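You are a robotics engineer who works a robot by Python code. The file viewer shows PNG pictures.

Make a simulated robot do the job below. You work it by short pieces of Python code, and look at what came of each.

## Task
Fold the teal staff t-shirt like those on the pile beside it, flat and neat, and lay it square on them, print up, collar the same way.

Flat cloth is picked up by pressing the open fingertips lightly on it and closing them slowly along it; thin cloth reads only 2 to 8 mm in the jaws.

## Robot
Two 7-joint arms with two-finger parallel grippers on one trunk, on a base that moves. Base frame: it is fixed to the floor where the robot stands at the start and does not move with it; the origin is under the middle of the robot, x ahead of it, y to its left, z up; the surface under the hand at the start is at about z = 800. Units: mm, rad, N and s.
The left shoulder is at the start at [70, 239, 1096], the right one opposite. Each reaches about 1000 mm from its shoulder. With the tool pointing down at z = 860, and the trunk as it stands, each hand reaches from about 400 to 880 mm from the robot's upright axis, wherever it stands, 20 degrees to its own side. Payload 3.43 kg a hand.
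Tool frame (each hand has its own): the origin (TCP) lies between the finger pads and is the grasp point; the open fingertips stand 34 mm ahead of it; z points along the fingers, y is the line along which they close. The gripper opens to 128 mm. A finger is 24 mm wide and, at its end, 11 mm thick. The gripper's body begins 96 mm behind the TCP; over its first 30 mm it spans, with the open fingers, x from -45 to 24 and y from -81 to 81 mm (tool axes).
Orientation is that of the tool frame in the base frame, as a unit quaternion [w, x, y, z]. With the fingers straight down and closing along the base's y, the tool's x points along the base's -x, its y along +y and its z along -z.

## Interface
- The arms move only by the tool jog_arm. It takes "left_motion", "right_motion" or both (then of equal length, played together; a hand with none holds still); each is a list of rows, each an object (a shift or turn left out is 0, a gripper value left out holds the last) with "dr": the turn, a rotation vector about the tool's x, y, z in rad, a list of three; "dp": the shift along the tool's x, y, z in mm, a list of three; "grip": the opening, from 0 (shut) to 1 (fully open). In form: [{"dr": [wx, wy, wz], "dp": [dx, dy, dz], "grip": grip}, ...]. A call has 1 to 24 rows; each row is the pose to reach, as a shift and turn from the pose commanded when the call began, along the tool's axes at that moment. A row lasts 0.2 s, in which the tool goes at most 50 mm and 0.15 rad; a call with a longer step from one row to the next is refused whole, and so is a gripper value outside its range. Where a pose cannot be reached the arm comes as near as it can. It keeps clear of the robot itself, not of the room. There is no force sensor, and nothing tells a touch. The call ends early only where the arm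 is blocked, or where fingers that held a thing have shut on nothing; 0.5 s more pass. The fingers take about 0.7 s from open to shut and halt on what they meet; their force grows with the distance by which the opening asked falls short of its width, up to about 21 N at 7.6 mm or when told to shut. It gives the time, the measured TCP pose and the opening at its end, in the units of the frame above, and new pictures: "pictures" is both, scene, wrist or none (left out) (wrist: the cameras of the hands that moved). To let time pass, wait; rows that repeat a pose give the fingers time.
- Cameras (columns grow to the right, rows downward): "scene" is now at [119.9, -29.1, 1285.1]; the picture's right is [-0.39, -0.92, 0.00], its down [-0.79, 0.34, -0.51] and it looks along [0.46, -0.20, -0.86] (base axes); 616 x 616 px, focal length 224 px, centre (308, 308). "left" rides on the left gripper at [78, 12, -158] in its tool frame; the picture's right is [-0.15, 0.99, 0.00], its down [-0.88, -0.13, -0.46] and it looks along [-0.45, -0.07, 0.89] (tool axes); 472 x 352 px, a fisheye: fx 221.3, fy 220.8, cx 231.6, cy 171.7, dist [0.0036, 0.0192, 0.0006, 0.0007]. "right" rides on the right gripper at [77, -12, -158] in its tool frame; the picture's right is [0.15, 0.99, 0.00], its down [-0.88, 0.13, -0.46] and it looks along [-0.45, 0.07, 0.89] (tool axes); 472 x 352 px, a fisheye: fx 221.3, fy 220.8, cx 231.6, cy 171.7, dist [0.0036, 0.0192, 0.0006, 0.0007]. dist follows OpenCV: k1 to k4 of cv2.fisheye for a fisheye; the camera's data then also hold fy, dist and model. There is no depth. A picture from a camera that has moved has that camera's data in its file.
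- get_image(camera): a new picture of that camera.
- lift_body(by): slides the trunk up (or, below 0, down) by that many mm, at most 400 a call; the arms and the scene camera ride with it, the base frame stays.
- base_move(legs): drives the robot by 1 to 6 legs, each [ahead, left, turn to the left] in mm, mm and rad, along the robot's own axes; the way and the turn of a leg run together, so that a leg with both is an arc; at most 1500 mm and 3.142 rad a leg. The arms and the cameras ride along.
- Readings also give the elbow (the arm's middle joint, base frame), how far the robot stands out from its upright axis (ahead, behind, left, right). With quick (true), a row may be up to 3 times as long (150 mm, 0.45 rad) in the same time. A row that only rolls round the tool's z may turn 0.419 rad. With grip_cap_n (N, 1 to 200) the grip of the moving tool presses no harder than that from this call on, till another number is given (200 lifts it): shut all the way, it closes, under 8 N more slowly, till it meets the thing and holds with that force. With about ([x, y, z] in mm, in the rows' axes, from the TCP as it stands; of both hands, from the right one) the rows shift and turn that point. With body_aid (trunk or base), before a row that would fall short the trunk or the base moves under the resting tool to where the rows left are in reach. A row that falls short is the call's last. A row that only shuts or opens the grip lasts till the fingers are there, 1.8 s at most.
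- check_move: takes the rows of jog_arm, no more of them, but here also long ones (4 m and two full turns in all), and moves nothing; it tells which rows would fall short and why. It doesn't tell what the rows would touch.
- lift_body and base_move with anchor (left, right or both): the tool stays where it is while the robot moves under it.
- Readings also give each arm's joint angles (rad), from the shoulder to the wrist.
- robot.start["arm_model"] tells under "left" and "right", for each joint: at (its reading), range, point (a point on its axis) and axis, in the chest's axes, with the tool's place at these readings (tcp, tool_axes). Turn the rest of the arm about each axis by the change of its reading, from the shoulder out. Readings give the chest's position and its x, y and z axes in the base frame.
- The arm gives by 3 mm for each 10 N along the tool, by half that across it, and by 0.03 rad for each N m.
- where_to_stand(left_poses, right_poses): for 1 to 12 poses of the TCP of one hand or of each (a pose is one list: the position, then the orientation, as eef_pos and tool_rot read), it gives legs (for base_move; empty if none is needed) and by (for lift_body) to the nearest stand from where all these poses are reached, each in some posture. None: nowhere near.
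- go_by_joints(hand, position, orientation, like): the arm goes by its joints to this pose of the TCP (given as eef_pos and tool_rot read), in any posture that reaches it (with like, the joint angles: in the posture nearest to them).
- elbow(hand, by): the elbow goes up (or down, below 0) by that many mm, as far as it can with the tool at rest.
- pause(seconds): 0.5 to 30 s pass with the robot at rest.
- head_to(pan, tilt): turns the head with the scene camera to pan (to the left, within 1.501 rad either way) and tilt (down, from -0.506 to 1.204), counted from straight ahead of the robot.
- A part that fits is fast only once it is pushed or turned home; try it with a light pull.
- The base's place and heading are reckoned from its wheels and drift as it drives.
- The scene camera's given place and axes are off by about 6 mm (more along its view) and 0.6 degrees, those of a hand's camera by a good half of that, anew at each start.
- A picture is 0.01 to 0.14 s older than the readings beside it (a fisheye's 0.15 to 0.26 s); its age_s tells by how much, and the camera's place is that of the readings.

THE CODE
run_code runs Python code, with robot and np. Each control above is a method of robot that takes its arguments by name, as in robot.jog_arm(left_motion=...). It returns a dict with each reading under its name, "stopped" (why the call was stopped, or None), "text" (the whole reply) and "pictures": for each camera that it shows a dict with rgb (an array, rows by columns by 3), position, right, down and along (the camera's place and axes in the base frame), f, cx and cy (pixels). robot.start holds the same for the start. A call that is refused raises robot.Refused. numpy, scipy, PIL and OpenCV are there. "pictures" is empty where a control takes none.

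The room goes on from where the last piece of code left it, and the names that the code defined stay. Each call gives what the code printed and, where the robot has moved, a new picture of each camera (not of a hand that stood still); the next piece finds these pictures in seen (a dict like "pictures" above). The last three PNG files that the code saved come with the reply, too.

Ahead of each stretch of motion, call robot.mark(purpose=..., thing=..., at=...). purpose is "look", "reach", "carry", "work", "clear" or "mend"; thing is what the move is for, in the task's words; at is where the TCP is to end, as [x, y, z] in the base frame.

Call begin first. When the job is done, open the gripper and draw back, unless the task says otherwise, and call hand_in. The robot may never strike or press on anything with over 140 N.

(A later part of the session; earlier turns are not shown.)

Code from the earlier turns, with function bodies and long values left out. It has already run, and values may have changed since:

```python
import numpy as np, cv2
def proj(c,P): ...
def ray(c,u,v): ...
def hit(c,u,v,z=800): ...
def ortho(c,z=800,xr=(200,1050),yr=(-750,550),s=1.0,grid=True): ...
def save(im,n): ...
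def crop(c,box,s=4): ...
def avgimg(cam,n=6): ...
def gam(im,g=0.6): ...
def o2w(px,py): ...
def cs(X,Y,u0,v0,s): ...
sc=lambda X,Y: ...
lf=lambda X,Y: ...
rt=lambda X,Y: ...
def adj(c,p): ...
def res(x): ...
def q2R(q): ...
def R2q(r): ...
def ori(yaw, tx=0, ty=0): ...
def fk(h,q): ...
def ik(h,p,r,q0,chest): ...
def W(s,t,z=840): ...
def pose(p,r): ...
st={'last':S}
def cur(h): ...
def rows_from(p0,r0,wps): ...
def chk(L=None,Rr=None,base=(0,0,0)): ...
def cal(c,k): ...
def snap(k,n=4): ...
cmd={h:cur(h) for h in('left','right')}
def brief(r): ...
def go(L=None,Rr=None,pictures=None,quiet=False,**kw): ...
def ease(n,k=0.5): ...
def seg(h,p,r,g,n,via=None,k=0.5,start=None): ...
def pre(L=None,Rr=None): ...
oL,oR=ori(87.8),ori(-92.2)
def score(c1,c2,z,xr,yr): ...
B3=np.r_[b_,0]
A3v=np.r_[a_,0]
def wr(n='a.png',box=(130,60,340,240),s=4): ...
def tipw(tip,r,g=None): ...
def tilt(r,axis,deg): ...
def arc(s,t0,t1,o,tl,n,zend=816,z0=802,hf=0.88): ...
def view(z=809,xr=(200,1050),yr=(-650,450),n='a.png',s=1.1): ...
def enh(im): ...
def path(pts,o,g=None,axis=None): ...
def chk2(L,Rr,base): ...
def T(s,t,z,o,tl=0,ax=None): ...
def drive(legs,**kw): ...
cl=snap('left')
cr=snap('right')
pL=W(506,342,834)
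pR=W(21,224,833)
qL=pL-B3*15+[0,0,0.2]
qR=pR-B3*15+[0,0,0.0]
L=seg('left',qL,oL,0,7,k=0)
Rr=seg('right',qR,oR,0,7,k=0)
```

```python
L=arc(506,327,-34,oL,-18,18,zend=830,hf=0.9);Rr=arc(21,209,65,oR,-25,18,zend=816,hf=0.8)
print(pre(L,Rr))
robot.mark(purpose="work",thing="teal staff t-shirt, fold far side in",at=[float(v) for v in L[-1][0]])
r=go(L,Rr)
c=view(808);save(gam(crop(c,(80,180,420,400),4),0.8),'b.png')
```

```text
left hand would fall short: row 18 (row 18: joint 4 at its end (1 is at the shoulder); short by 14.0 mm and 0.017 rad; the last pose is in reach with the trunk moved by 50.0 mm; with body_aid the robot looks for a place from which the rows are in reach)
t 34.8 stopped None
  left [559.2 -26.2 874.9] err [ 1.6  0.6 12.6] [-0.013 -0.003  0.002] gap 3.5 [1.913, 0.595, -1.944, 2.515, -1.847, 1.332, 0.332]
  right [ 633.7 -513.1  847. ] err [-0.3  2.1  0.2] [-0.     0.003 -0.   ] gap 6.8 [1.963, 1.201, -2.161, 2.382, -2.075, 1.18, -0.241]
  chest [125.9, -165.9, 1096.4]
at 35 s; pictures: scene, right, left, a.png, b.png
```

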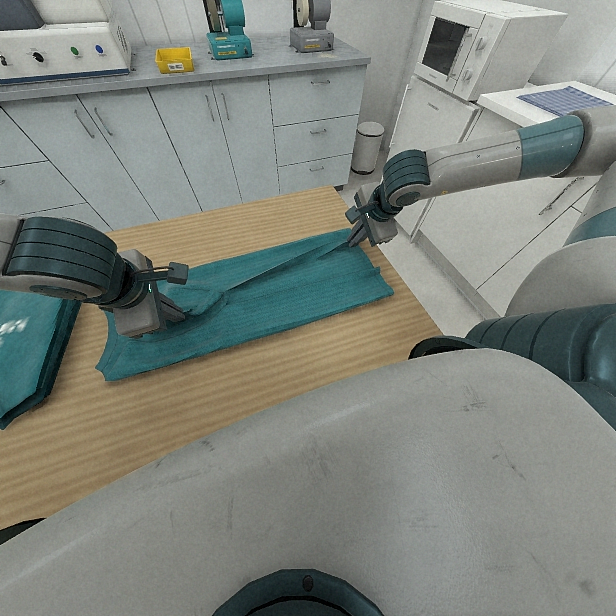

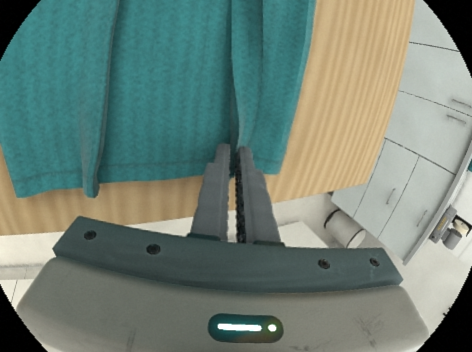

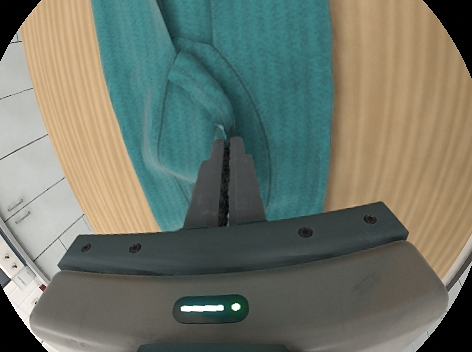

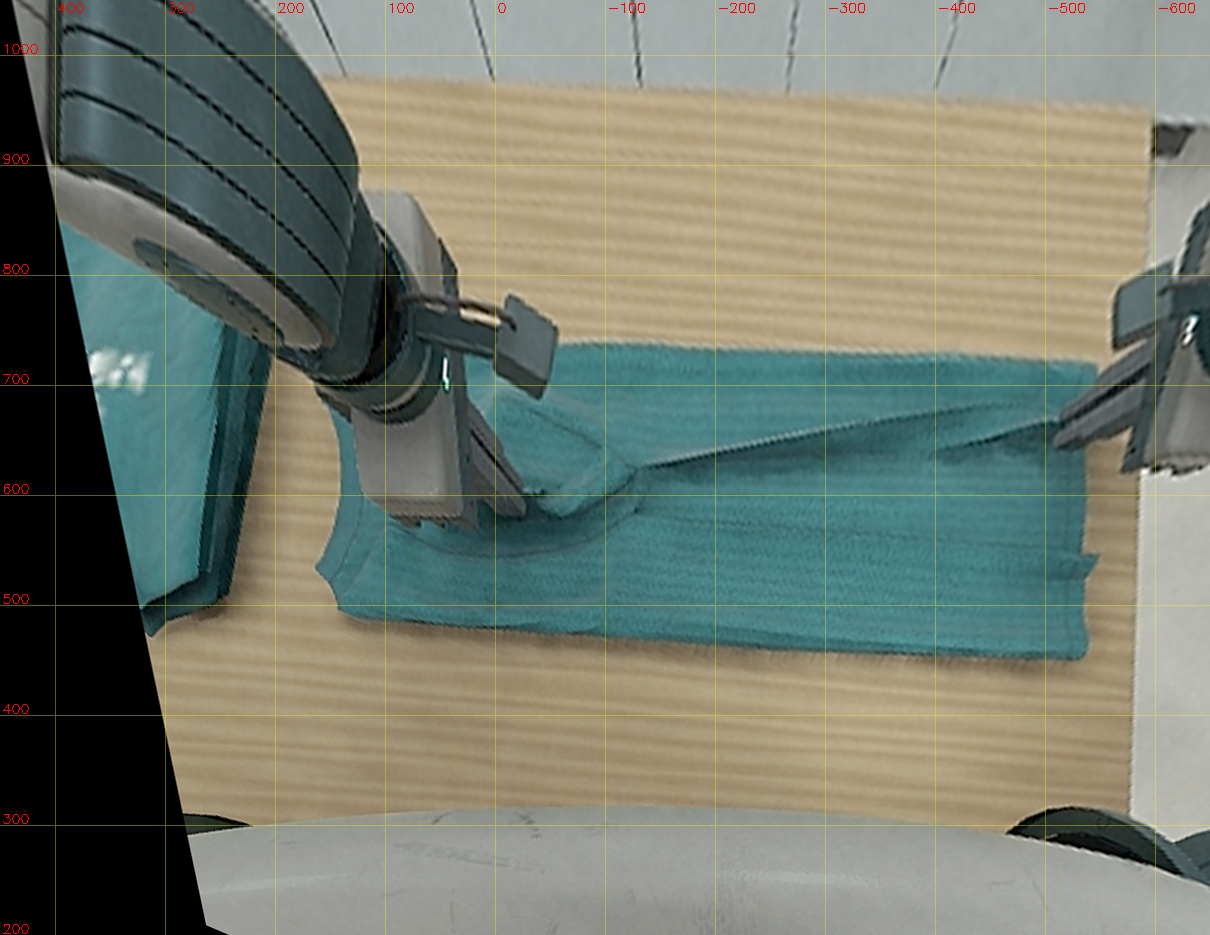

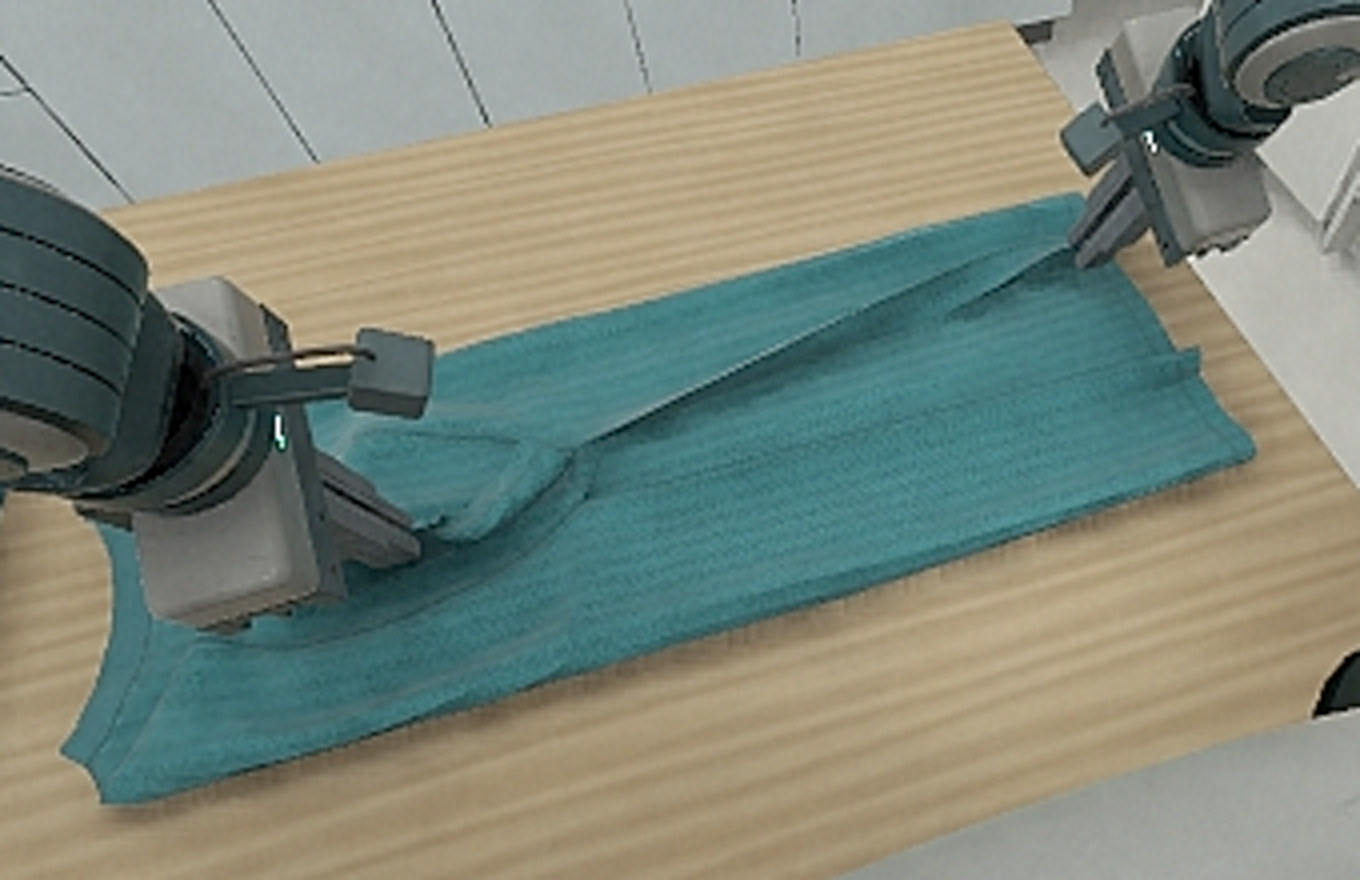

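```python
cmd['left']=cur('left')
cl=snap('left',8);cr=snap('right',6)
save(enh(ortho(cl,815,(450,800),(-220,160),3)),'a.png');save(enh(crop(cl,(90,0,340,240),4)),'b.png');save(enh(ortho(cr,808,(420,780),(-580,-280),3)),'c.png')
```

```text
at 35 s; pictures: a.png, b.png, c.png
```

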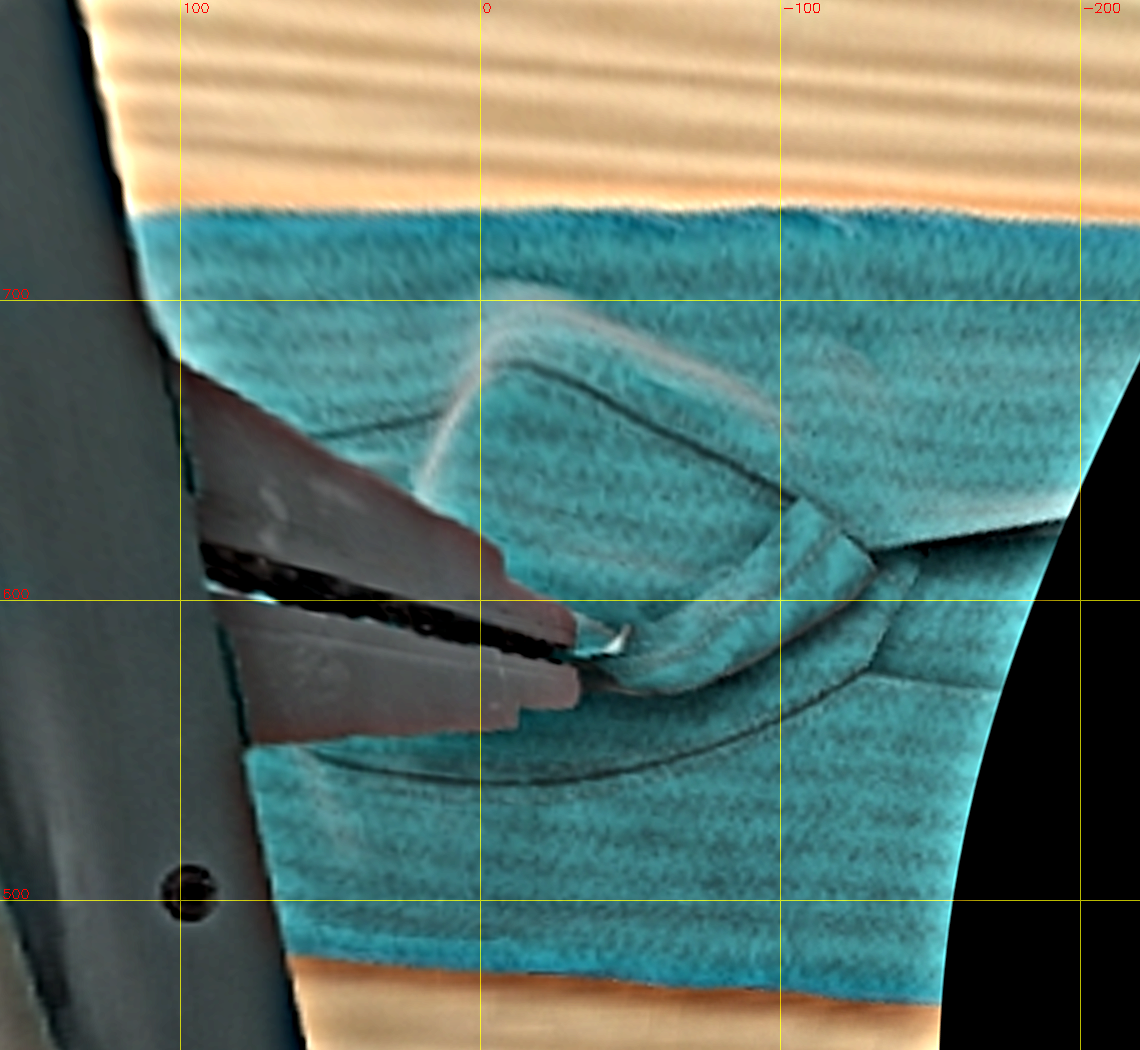

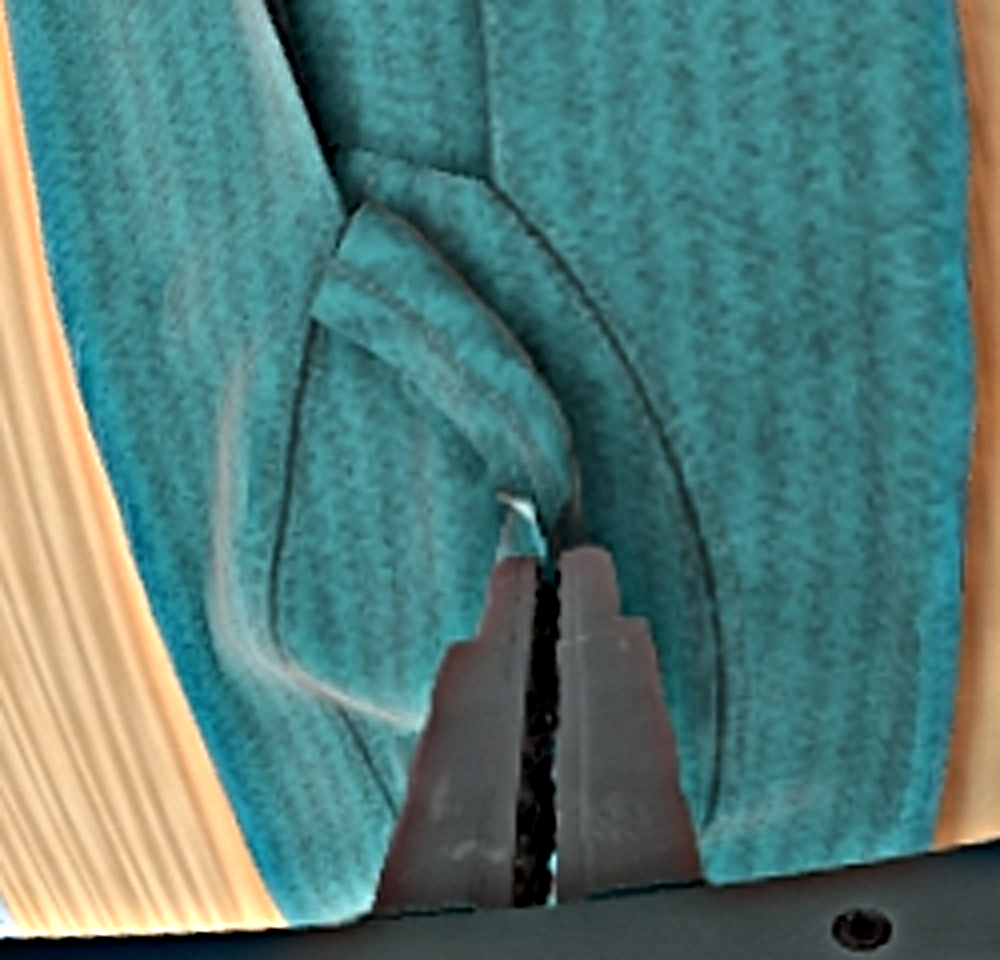

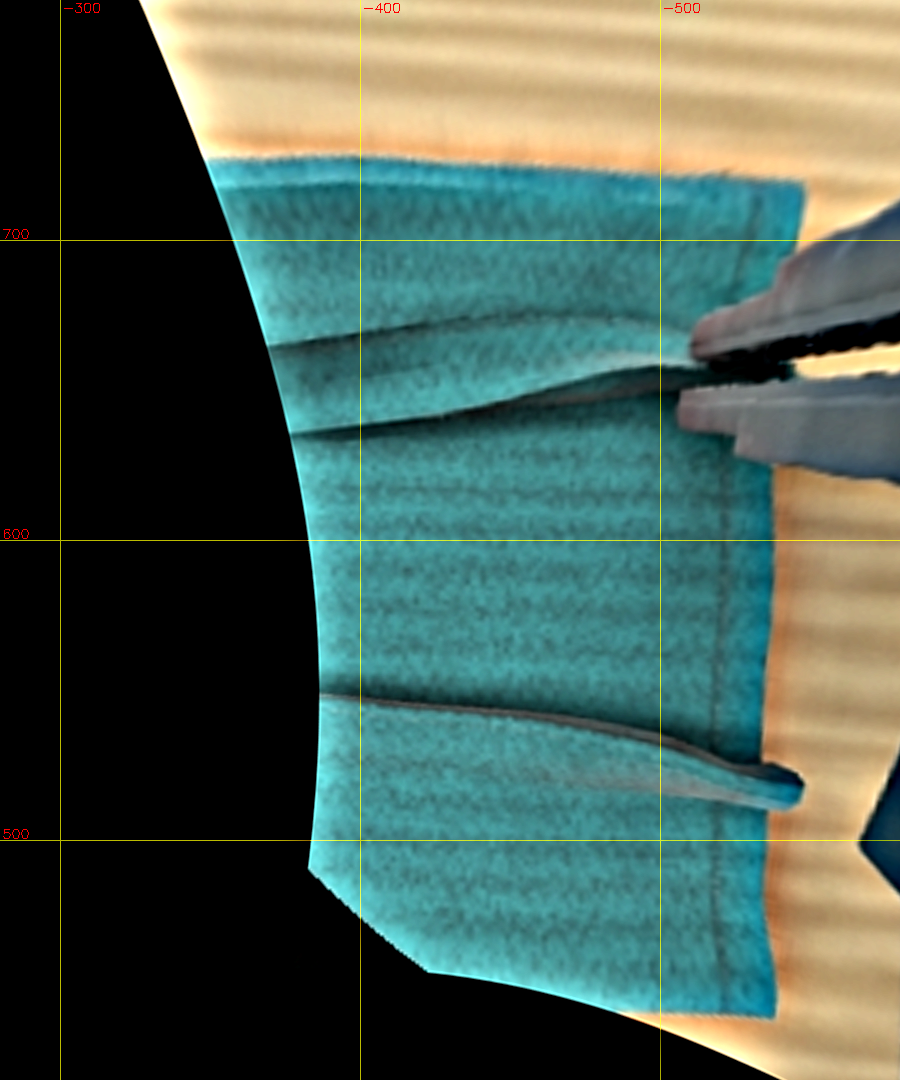

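```python
def must(L,Rr):
    t=pre(L,Rr);assert t.startswith('every row'),t
eL=tipw(W(505,-47,830),tilt(oL,A3v,-3));eR=tipw(W(21,51,819),tilt(oR,A3v,-16))
L=seg('left',eL[0],eL[1],34/128,3,k=0);Rr=seg('right',eR[0],eR[1],34/128,3,k=0);must(L,Rr)
robot.mark(purpose="clear",thing="teal staff t-shirt, far flap",at=[float(v) for v in eL[0]])
r=go(L,Rr)
cl=snap('left',8);cr=snap('right',6)
save(enh(ortho(cl,820,(450,800),(-220,160),3)),'a.png');save(enh(ortho(cr,812,(420,780),(-580,-280),3)),'c.png')
```

```text
t 36.1 stopped None
  left [554.1 -27.9 864.7] err [ 0.8 -0.2  0.7] [-0.001  0.005 -0.   ] gap 34.5 [1.881, 0.616, -1.923, 2.361, -1.566, 1.272, 0.094]
  right [ 625.4 -512.6  851.9] err [0.4 2.2 0.2] [-0.003  0.001 -0.001] gap 33.8 [1.997, 1.166, -2.143, 2.311, -1.843, 1.22, -0.351]
  chest [126.0, -166.0, 1096.4]
at 36 s; pictures: scene, right, left, a.png, c.png
```

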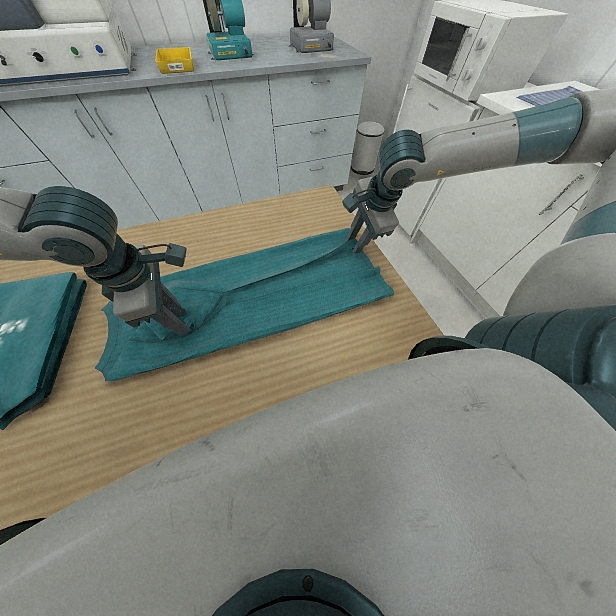

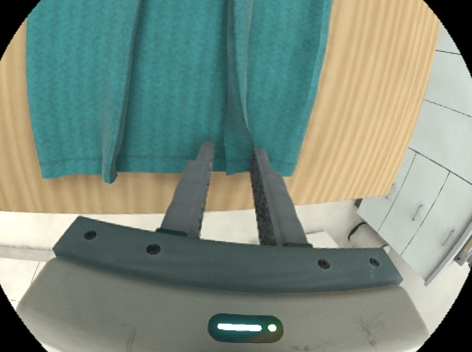

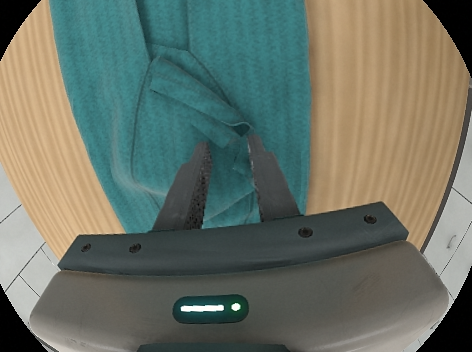

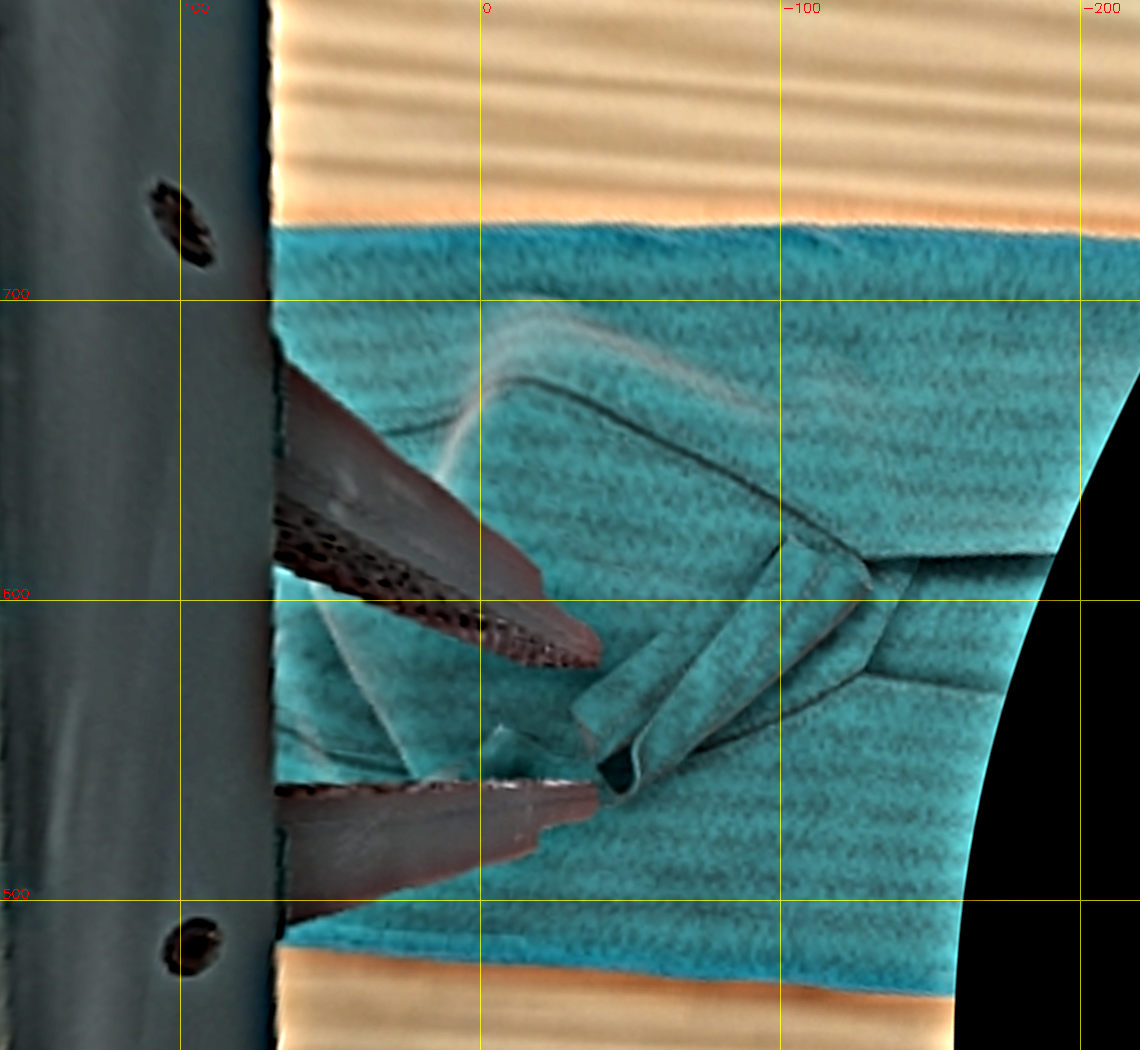

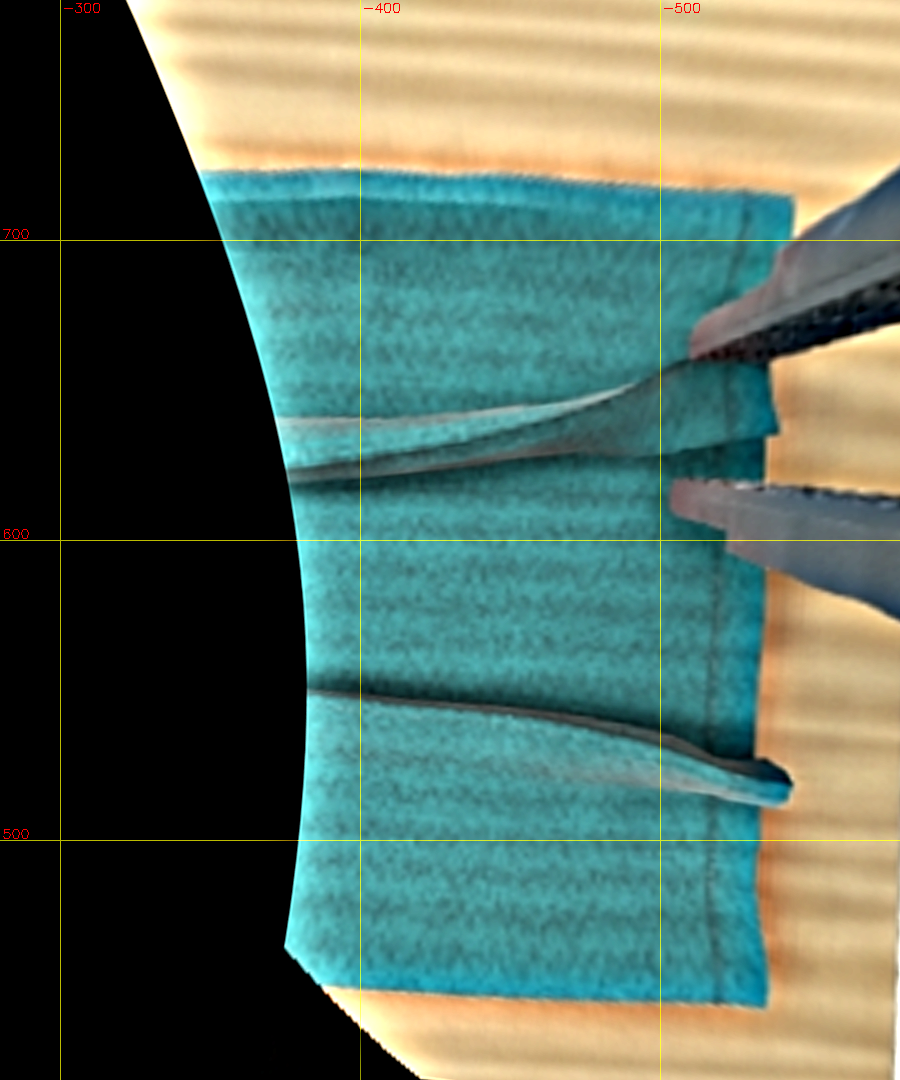

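```python
def tp(xyz,o,g=None,tl=0): return tipw(np.array(xyz,float),tilt(o,A3v,tl),None if g is None else g/128)
L=[tp((563,-32,838),oL,24,-2),tp((580,-40,838),oL,14),tp((594,-48,828),oL,13),tp((593,-52,818),oL,13),tp((583,-61,815),oL),tp((571,-71,814),oL),tp((559,-81,813),oL),tp((547,-91,813),oL),tp((535,-101,813),oL),tp((524,-111,816),oL),tp((514,-121,830),oL),tp((508,-128,855),oL),tp((505,-132,880),oL)]
Rr=[tipw(W(21,t,z),tilt(oR,A3v,tl),g/128) for t,z,tl,g in[(47,817,-12,34),(42,814,-7,34),(36,811,-3,34),(28,809,0,34),(20,808,0,34),(12,808,0,34),(4,808,0,34),(-3,811,0,34),(-9,822,0,34),(-16,838,0,34),(-25,853,0,34),(-36,864,0,34),(-46,868,0,34)]]
must(L,Rr)
robot.mark(purpose="work",thing="teal staff t-shirt, smooth far sleeve and hem corner",at=[float(v) for v in L[-1][0]])
r=go(L,Rr)
cl=snap('left',8);cr=snap('right',6)
save(enh(ortho(cl,818,(430,800),(-250,160),3)),'a.png');save(enh(ortho(cr,810,(420,780),(-580,-280),3)),'c.png')
```

```text
t 39.7 stopped None
  left [ 506.3 -131.8  914.4] err [1.3 0.2 0.4] [-0.001  0.004  0.001] gap 12.5 [1.941, 0.337, -1.77, 2.314, -1.358, 1.283, 0.3]
  right [ 537.9 -509.6  901.8] err [ 0.5  1.8 -0.2] [0.001 0.004 0.001] gap 33.8 [2.157, 1.201, -2.117, 2.368, -1.426, 1.429, -0.428]
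  chest [126.1, -166.3, 1095.4]
at 40 s; pictures: scene, right, left, a.png, c.png
```

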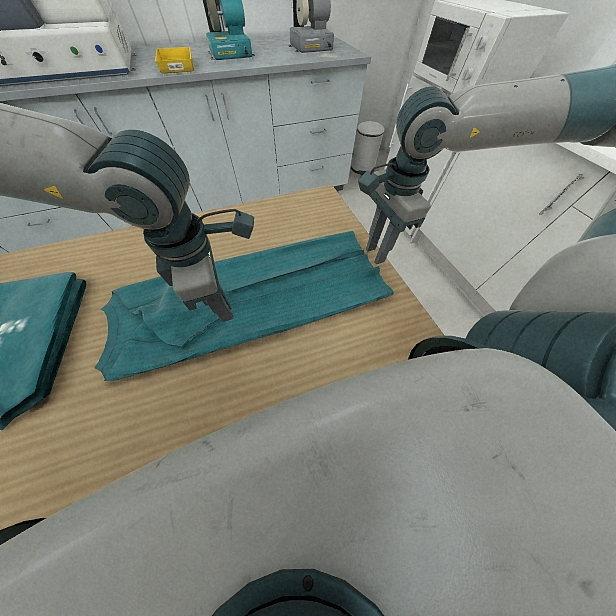

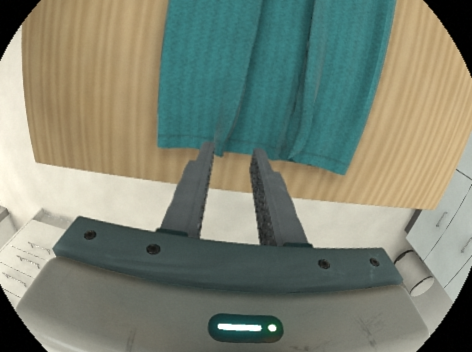

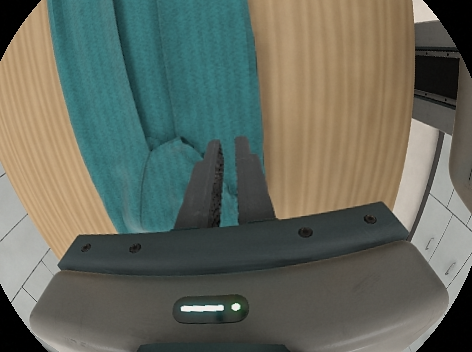

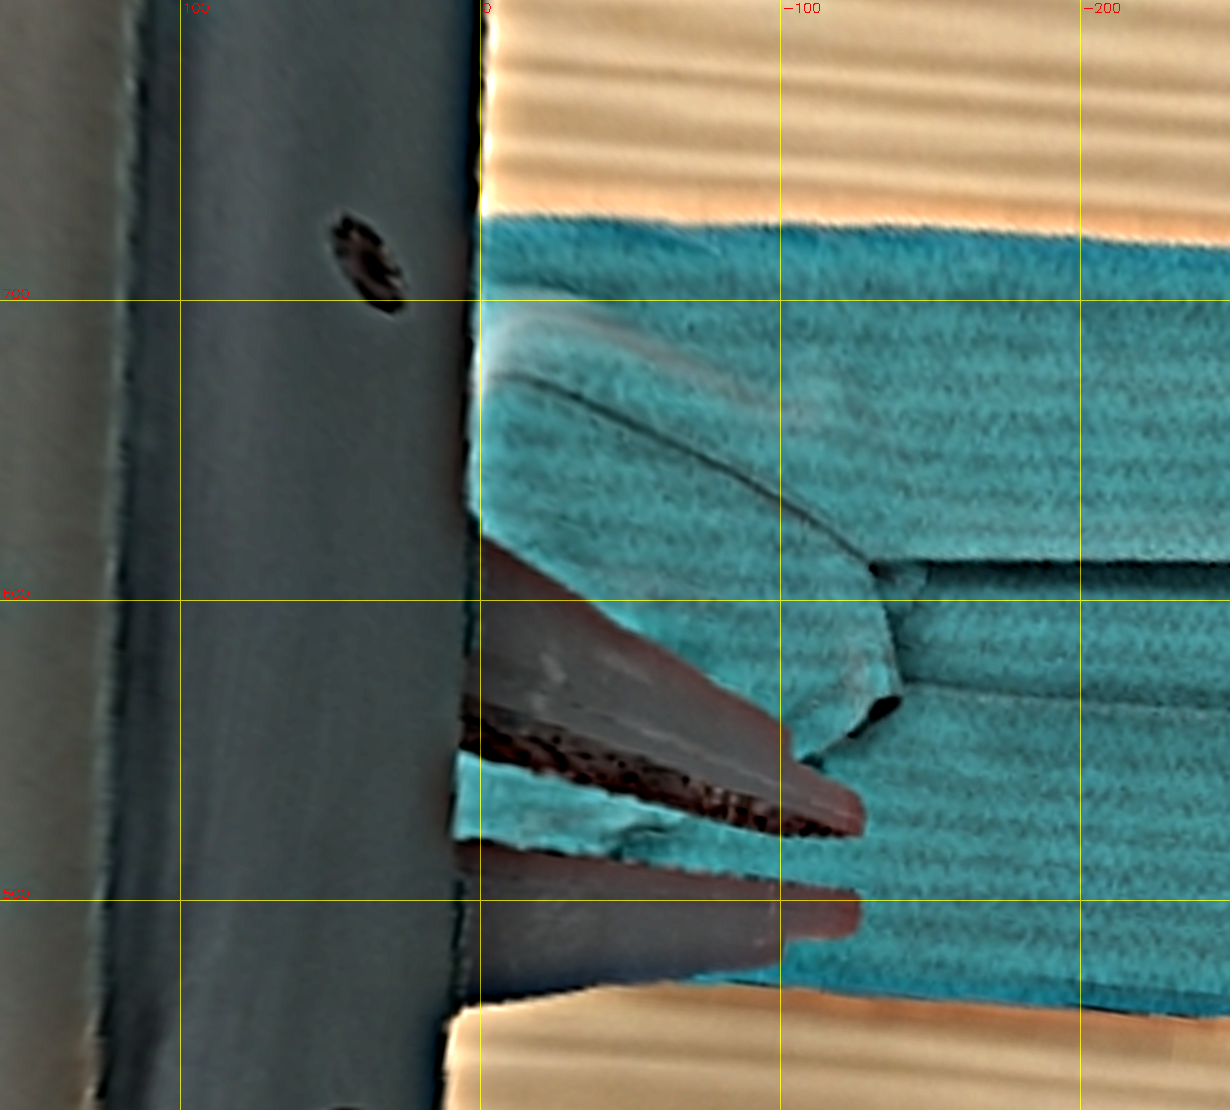

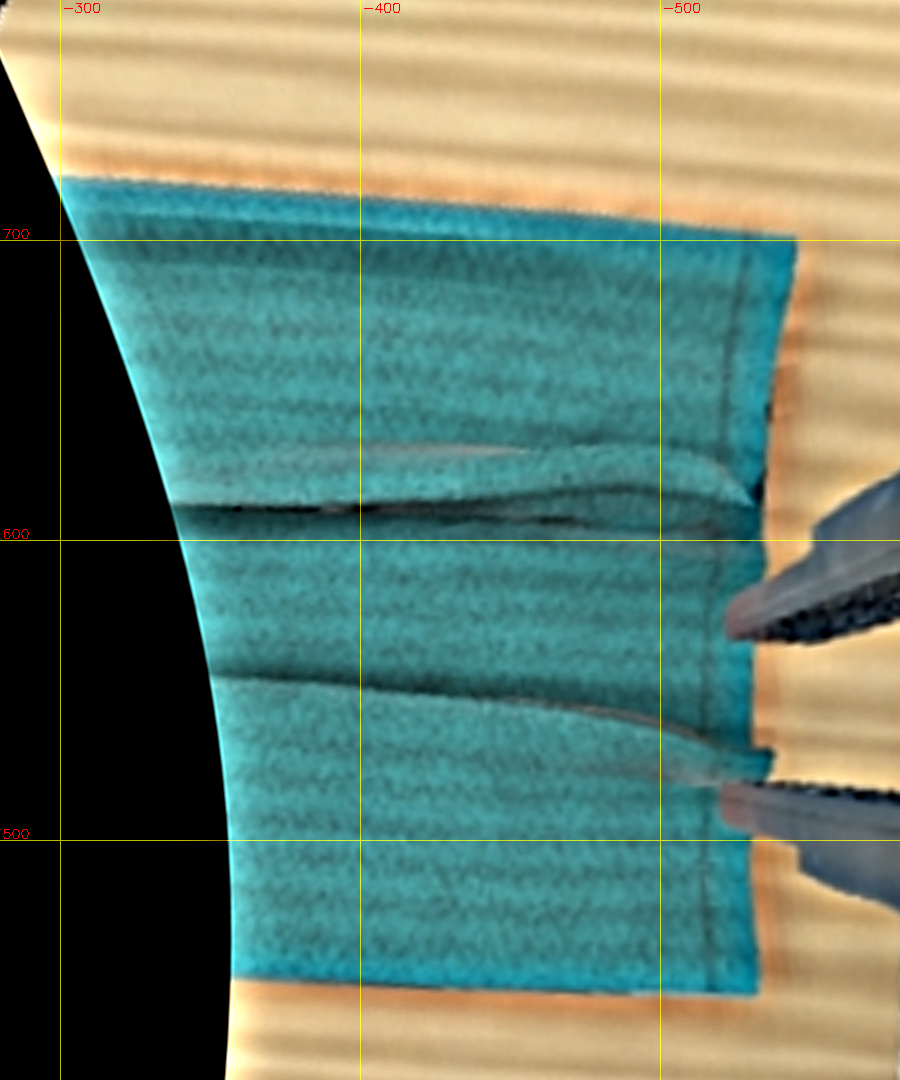

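```python
c=snap('scene',10)
save(enh(crop(c,(280,215,410,325),8)),'a.png');save(enh(crop(cr,(140,0,410,200),4)),'b.png');save(enh(ortho(c,810,(400,800),(-600,220),1.6)),'c.png')
```

```text
at 40 s; pictures: a.png, b.png, c.png
```

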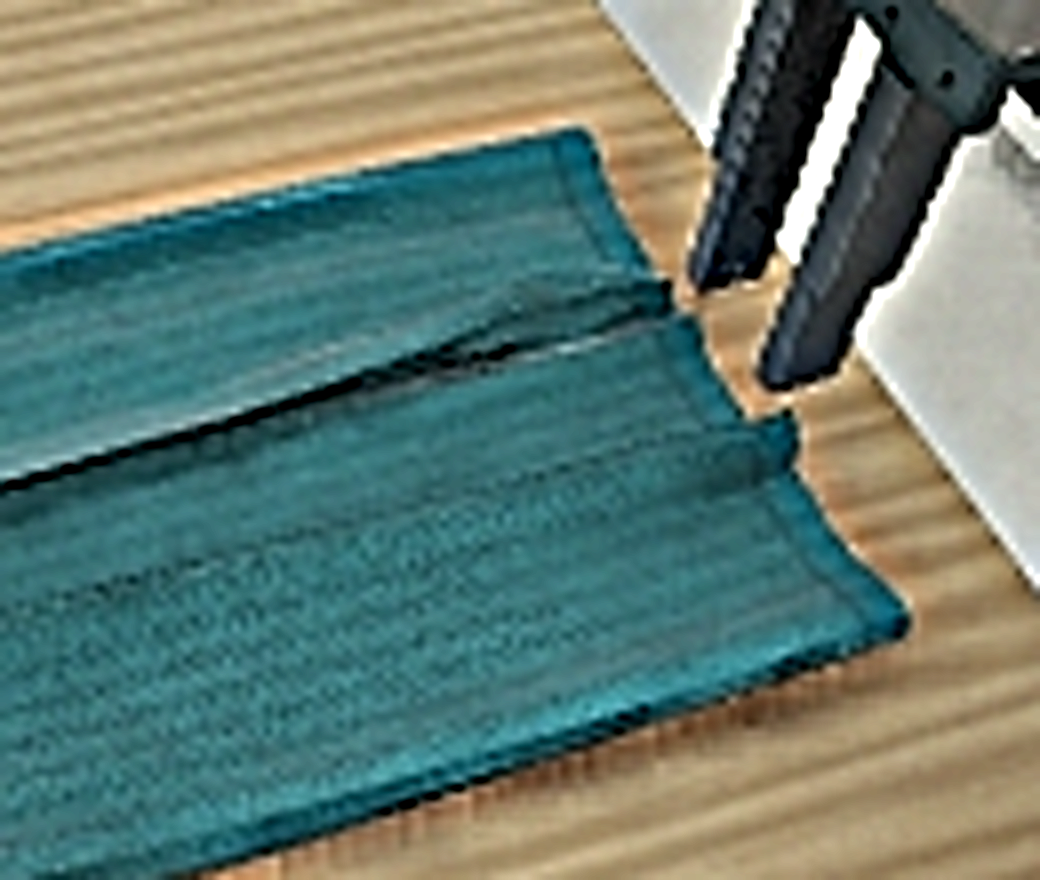

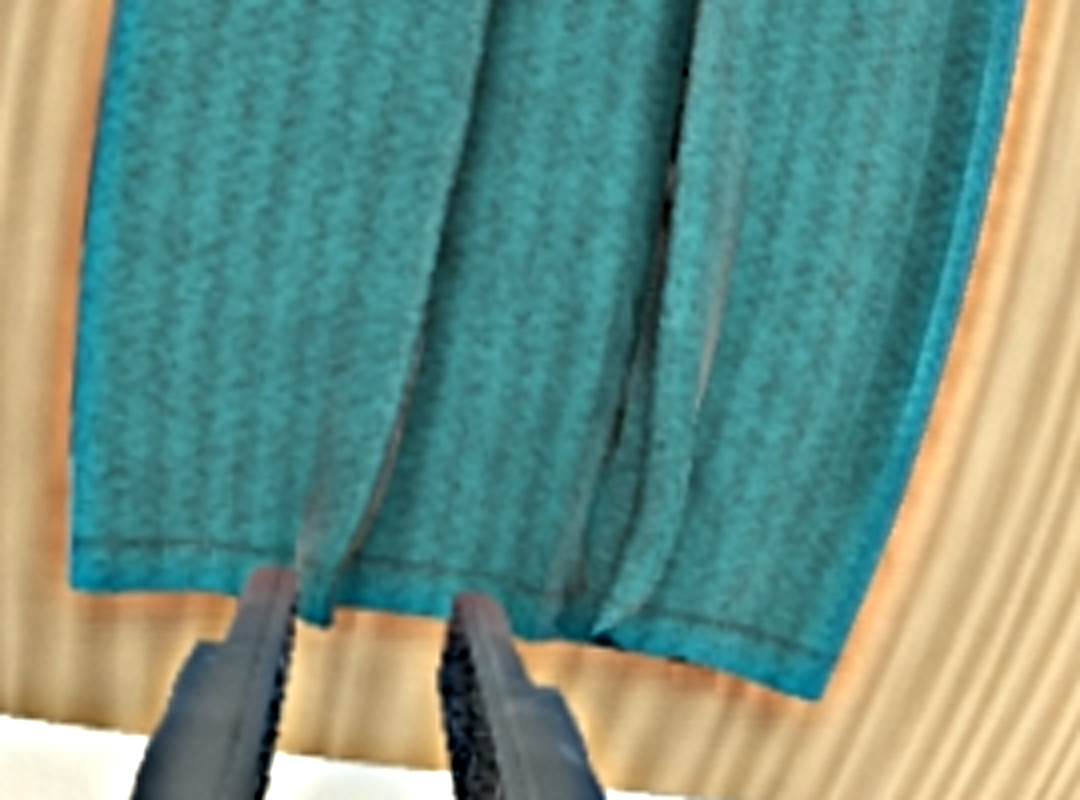

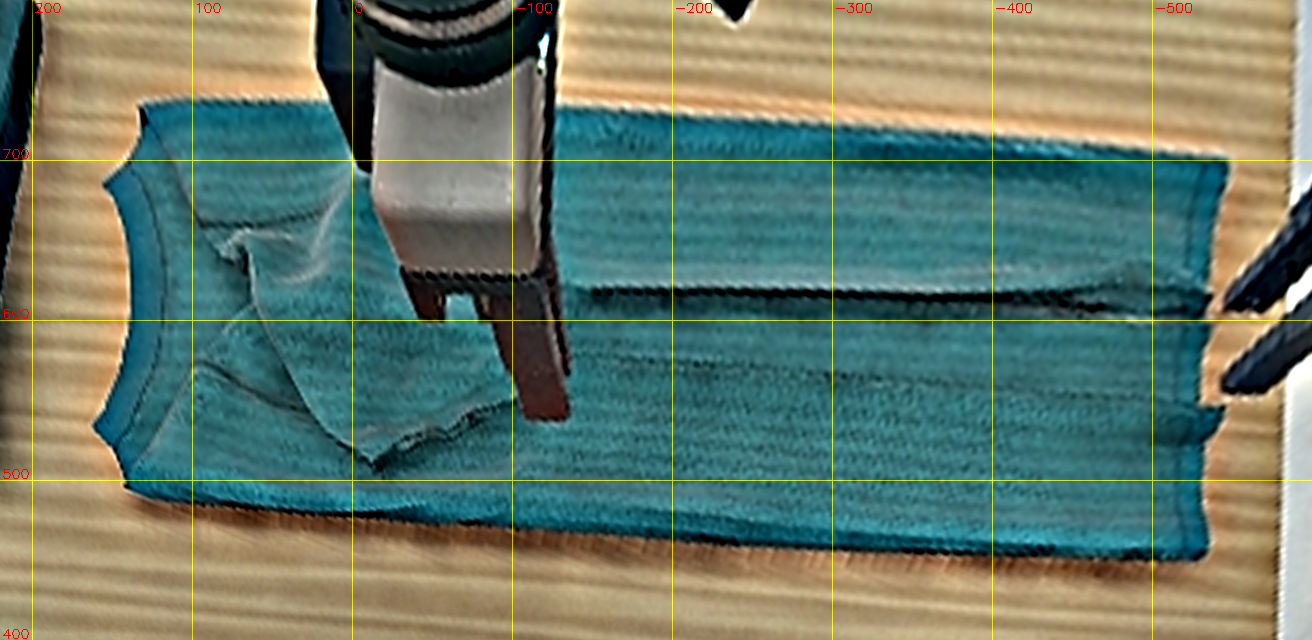

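```python
LEAN=8
hL=tilt(ori(177.8),A3v,-LEAN);hR=tilt(ori(-2.2),A3v,LEAN)
def TL(s,t,z,tl=0,g=None): return tipw(W(s,t,z),tilt(hL,B3,tl),g)
def TR(s,t,z,tl=0,g=None): return tipw(W(s,t,z),tilt(hR,B3,tl),g)
# tilt about +B3 by +deg moves the body toward -s
for base in((70,-225),(40,-250),(95,-210)):
    print(base,chk2([T(300,-108,900,ori(130)),TL(25,-110,870),TL(25,-110,803),TL(120,-110,950),TL(220,-110,1040)],[T(25,90,900,ori(-45)),TR(25,95,870),TR(25,95,803),TR(120,95,950),TR(220,95,1040)],base))
for base in((70,25),(40,0),(80,-25)):
    print(base,chk2([T(560,-108,1000,ori(130)),TL(470,-110,1040),TL(650,-110,825,-20),TL(720,-110,825),TL(370,-110,900),TL(370,-110,803,12)],[T(470,90,1040,ori(-45)),TR(470,95,1040),TR(650,95,825,-20),TR(720,95,825),TR(370,95,900),TR(370,95,803,12)],base))
```

```text
(70, -225) every row is in reach
(40, -250) every row is in reach
(95, -210) left hand would fall short: row 2, 3 (row 2: joint 2 at its end (1 is at the shoulder); short by 12.0 mm and 0.035 rad; another posture of the arm reaches the last pose; with body_aid the robot looks for a place from which the rows are in reach)
(70, 25) every row is in reach
(40, 0) right hand would fall short: row 3, 4 (row 3: joint 2 at its end (1 is at the shoulder); short by 13.0 mm and 0.017 rad; another posture of the arm reaches the last pose; with body_aid the robot looks for a place from which the rows are in reach)
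(80, -25) every row is in reach
at 40 s; pictures: scene
```

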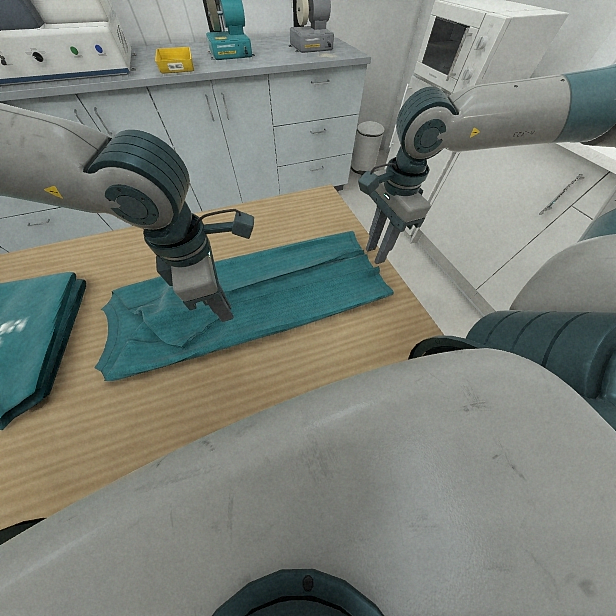

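```python
G=46
tL=TL(4+G/2,-111,838);tR=TR(3+G/2,96,838)
robot.mark(purpose="reach",thing="teal staff t-shirt, hem corners",at=[float(v) for v in tL[0]])
r=drive([[-58,-62,0]])
L=seg('left',tL[0],tL[1],G/128,14,via=[470,-420,925]);Rr=seg('right',tR[0],tR[1],G/128,14,via=[670,-540,925],k=0.2)
must(L,Rr);r=go(L,Rr)
cl=snap('left',6);cr=snap('right',6)
save(enh(ortho(cl,808,(400,620),(-600,-380),4)),'a.png');save(enh(ortho(cr,808,(560,780),(-600,-380),4)),'b.png')
```

```text
[67.8, -228.4, 0.005]
t 41.5 stopped None
  left [ 450.7 -193.1  914.2] err [1.3 0.2 0.4] [-0.001  0.004  0.001] gap 12.5 [1.941, 0.337, -1.77, 2.314, -1.36, 1.283, 0.3]
  right [ 483.2 -570.8  901.7] err [ 0.5  1.8 -0.2] [0.001 0.004 0.001] gap 33.8 [2.155, 1.201, -2.117, 2.367, -1.424, 1.429, -0.428]
  chest [70.6, -228.4, 1095.4]
t 45.7 stopped None
  left [ 468.3 -503.4  873.6] err [ 0.3 -0.6  1.9] [-0.008 -0.005  0.001] gap 45.5 [1.714, -0.377, -1.639, 1.571, -1.573, 1.487, 1.901]
  right [ 684.2 -510.3  871.8] err [-0.1  1.8  0.1] [-0.007  0.003 -0.001] gap 45.8 [1.84, 0.747, -1.951, 1.628, -1.274, 1.456, -2.29]
  chest [71.2, -230.0, 1092.8]
at 46 s; pictures: scene, right, left, a.png, b.png
```

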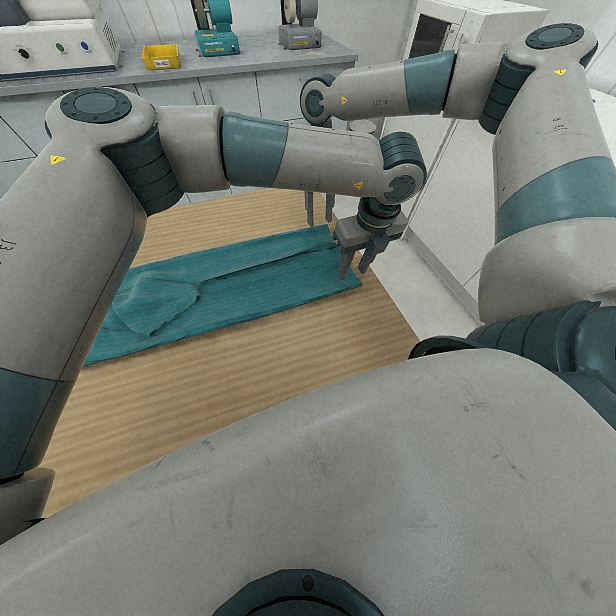

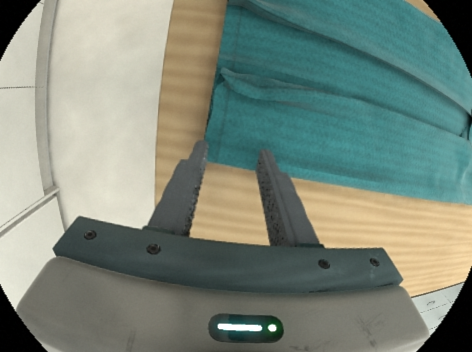

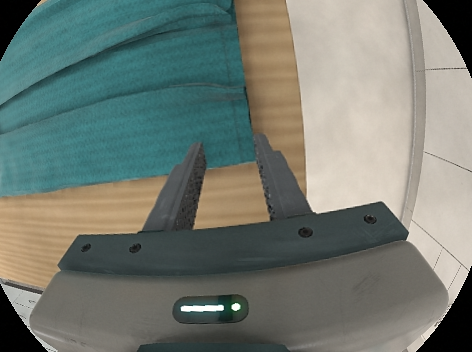

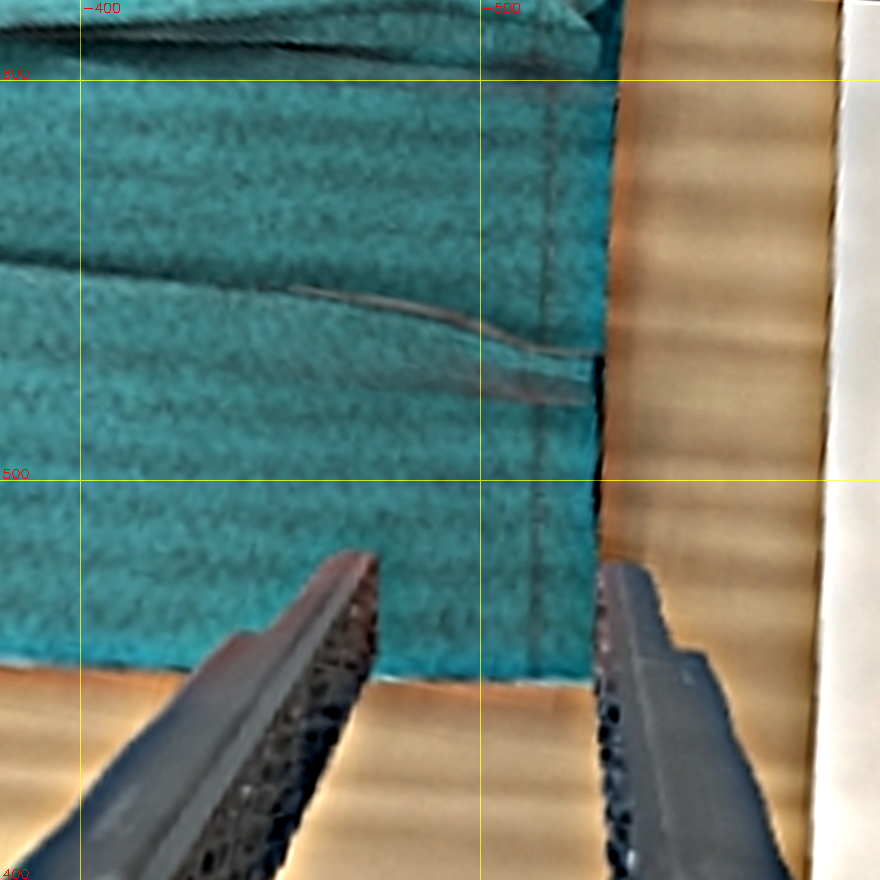

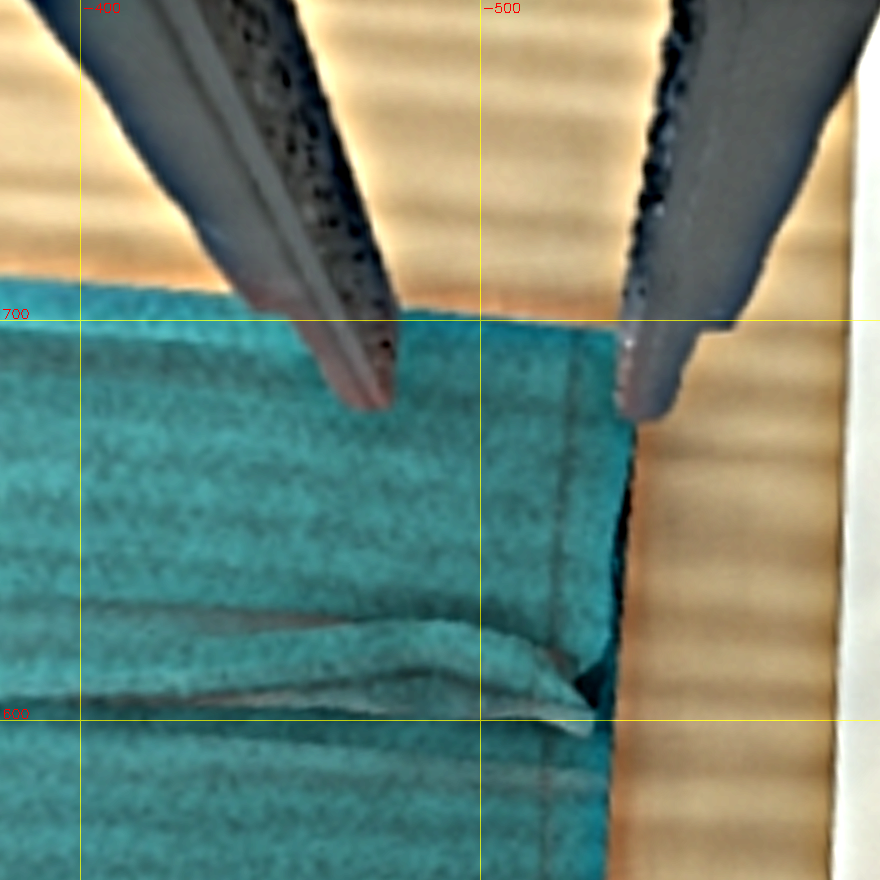

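```python
sL,sR=8+G/2,4+G/2
tL=TL(sL,-110,802);tR=TR(sR,94,802)
L=seg('left',tL[0],tL[1],None,4,k=1);Rr=seg('right',tR[0],tR[1],None,4,k=1)
must(L,Rr);r=go(L,Rr);wr()
```

```text
t 47.0 stopped None
  left [ 469.  -499.5  839.9] err [-0.1 -0.7  4.2] [-0.009 -0.003  0.001] gap 45.2 [1.663, -0.375, -1.698, 1.58, -1.621, 1.447, 1.915]
  right [ 682.2 -509.   839.6] err [-0.1  2.   3.9] [-0.005 -0.001 -0.003] gap 45.8 [1.796, 0.744, -1.977, 1.634, -1.309, 1.396, -2.283]
  chest [70.1, -229.4, 1094.9]
at 47 s; pictures: scene, right, left, a.png
```

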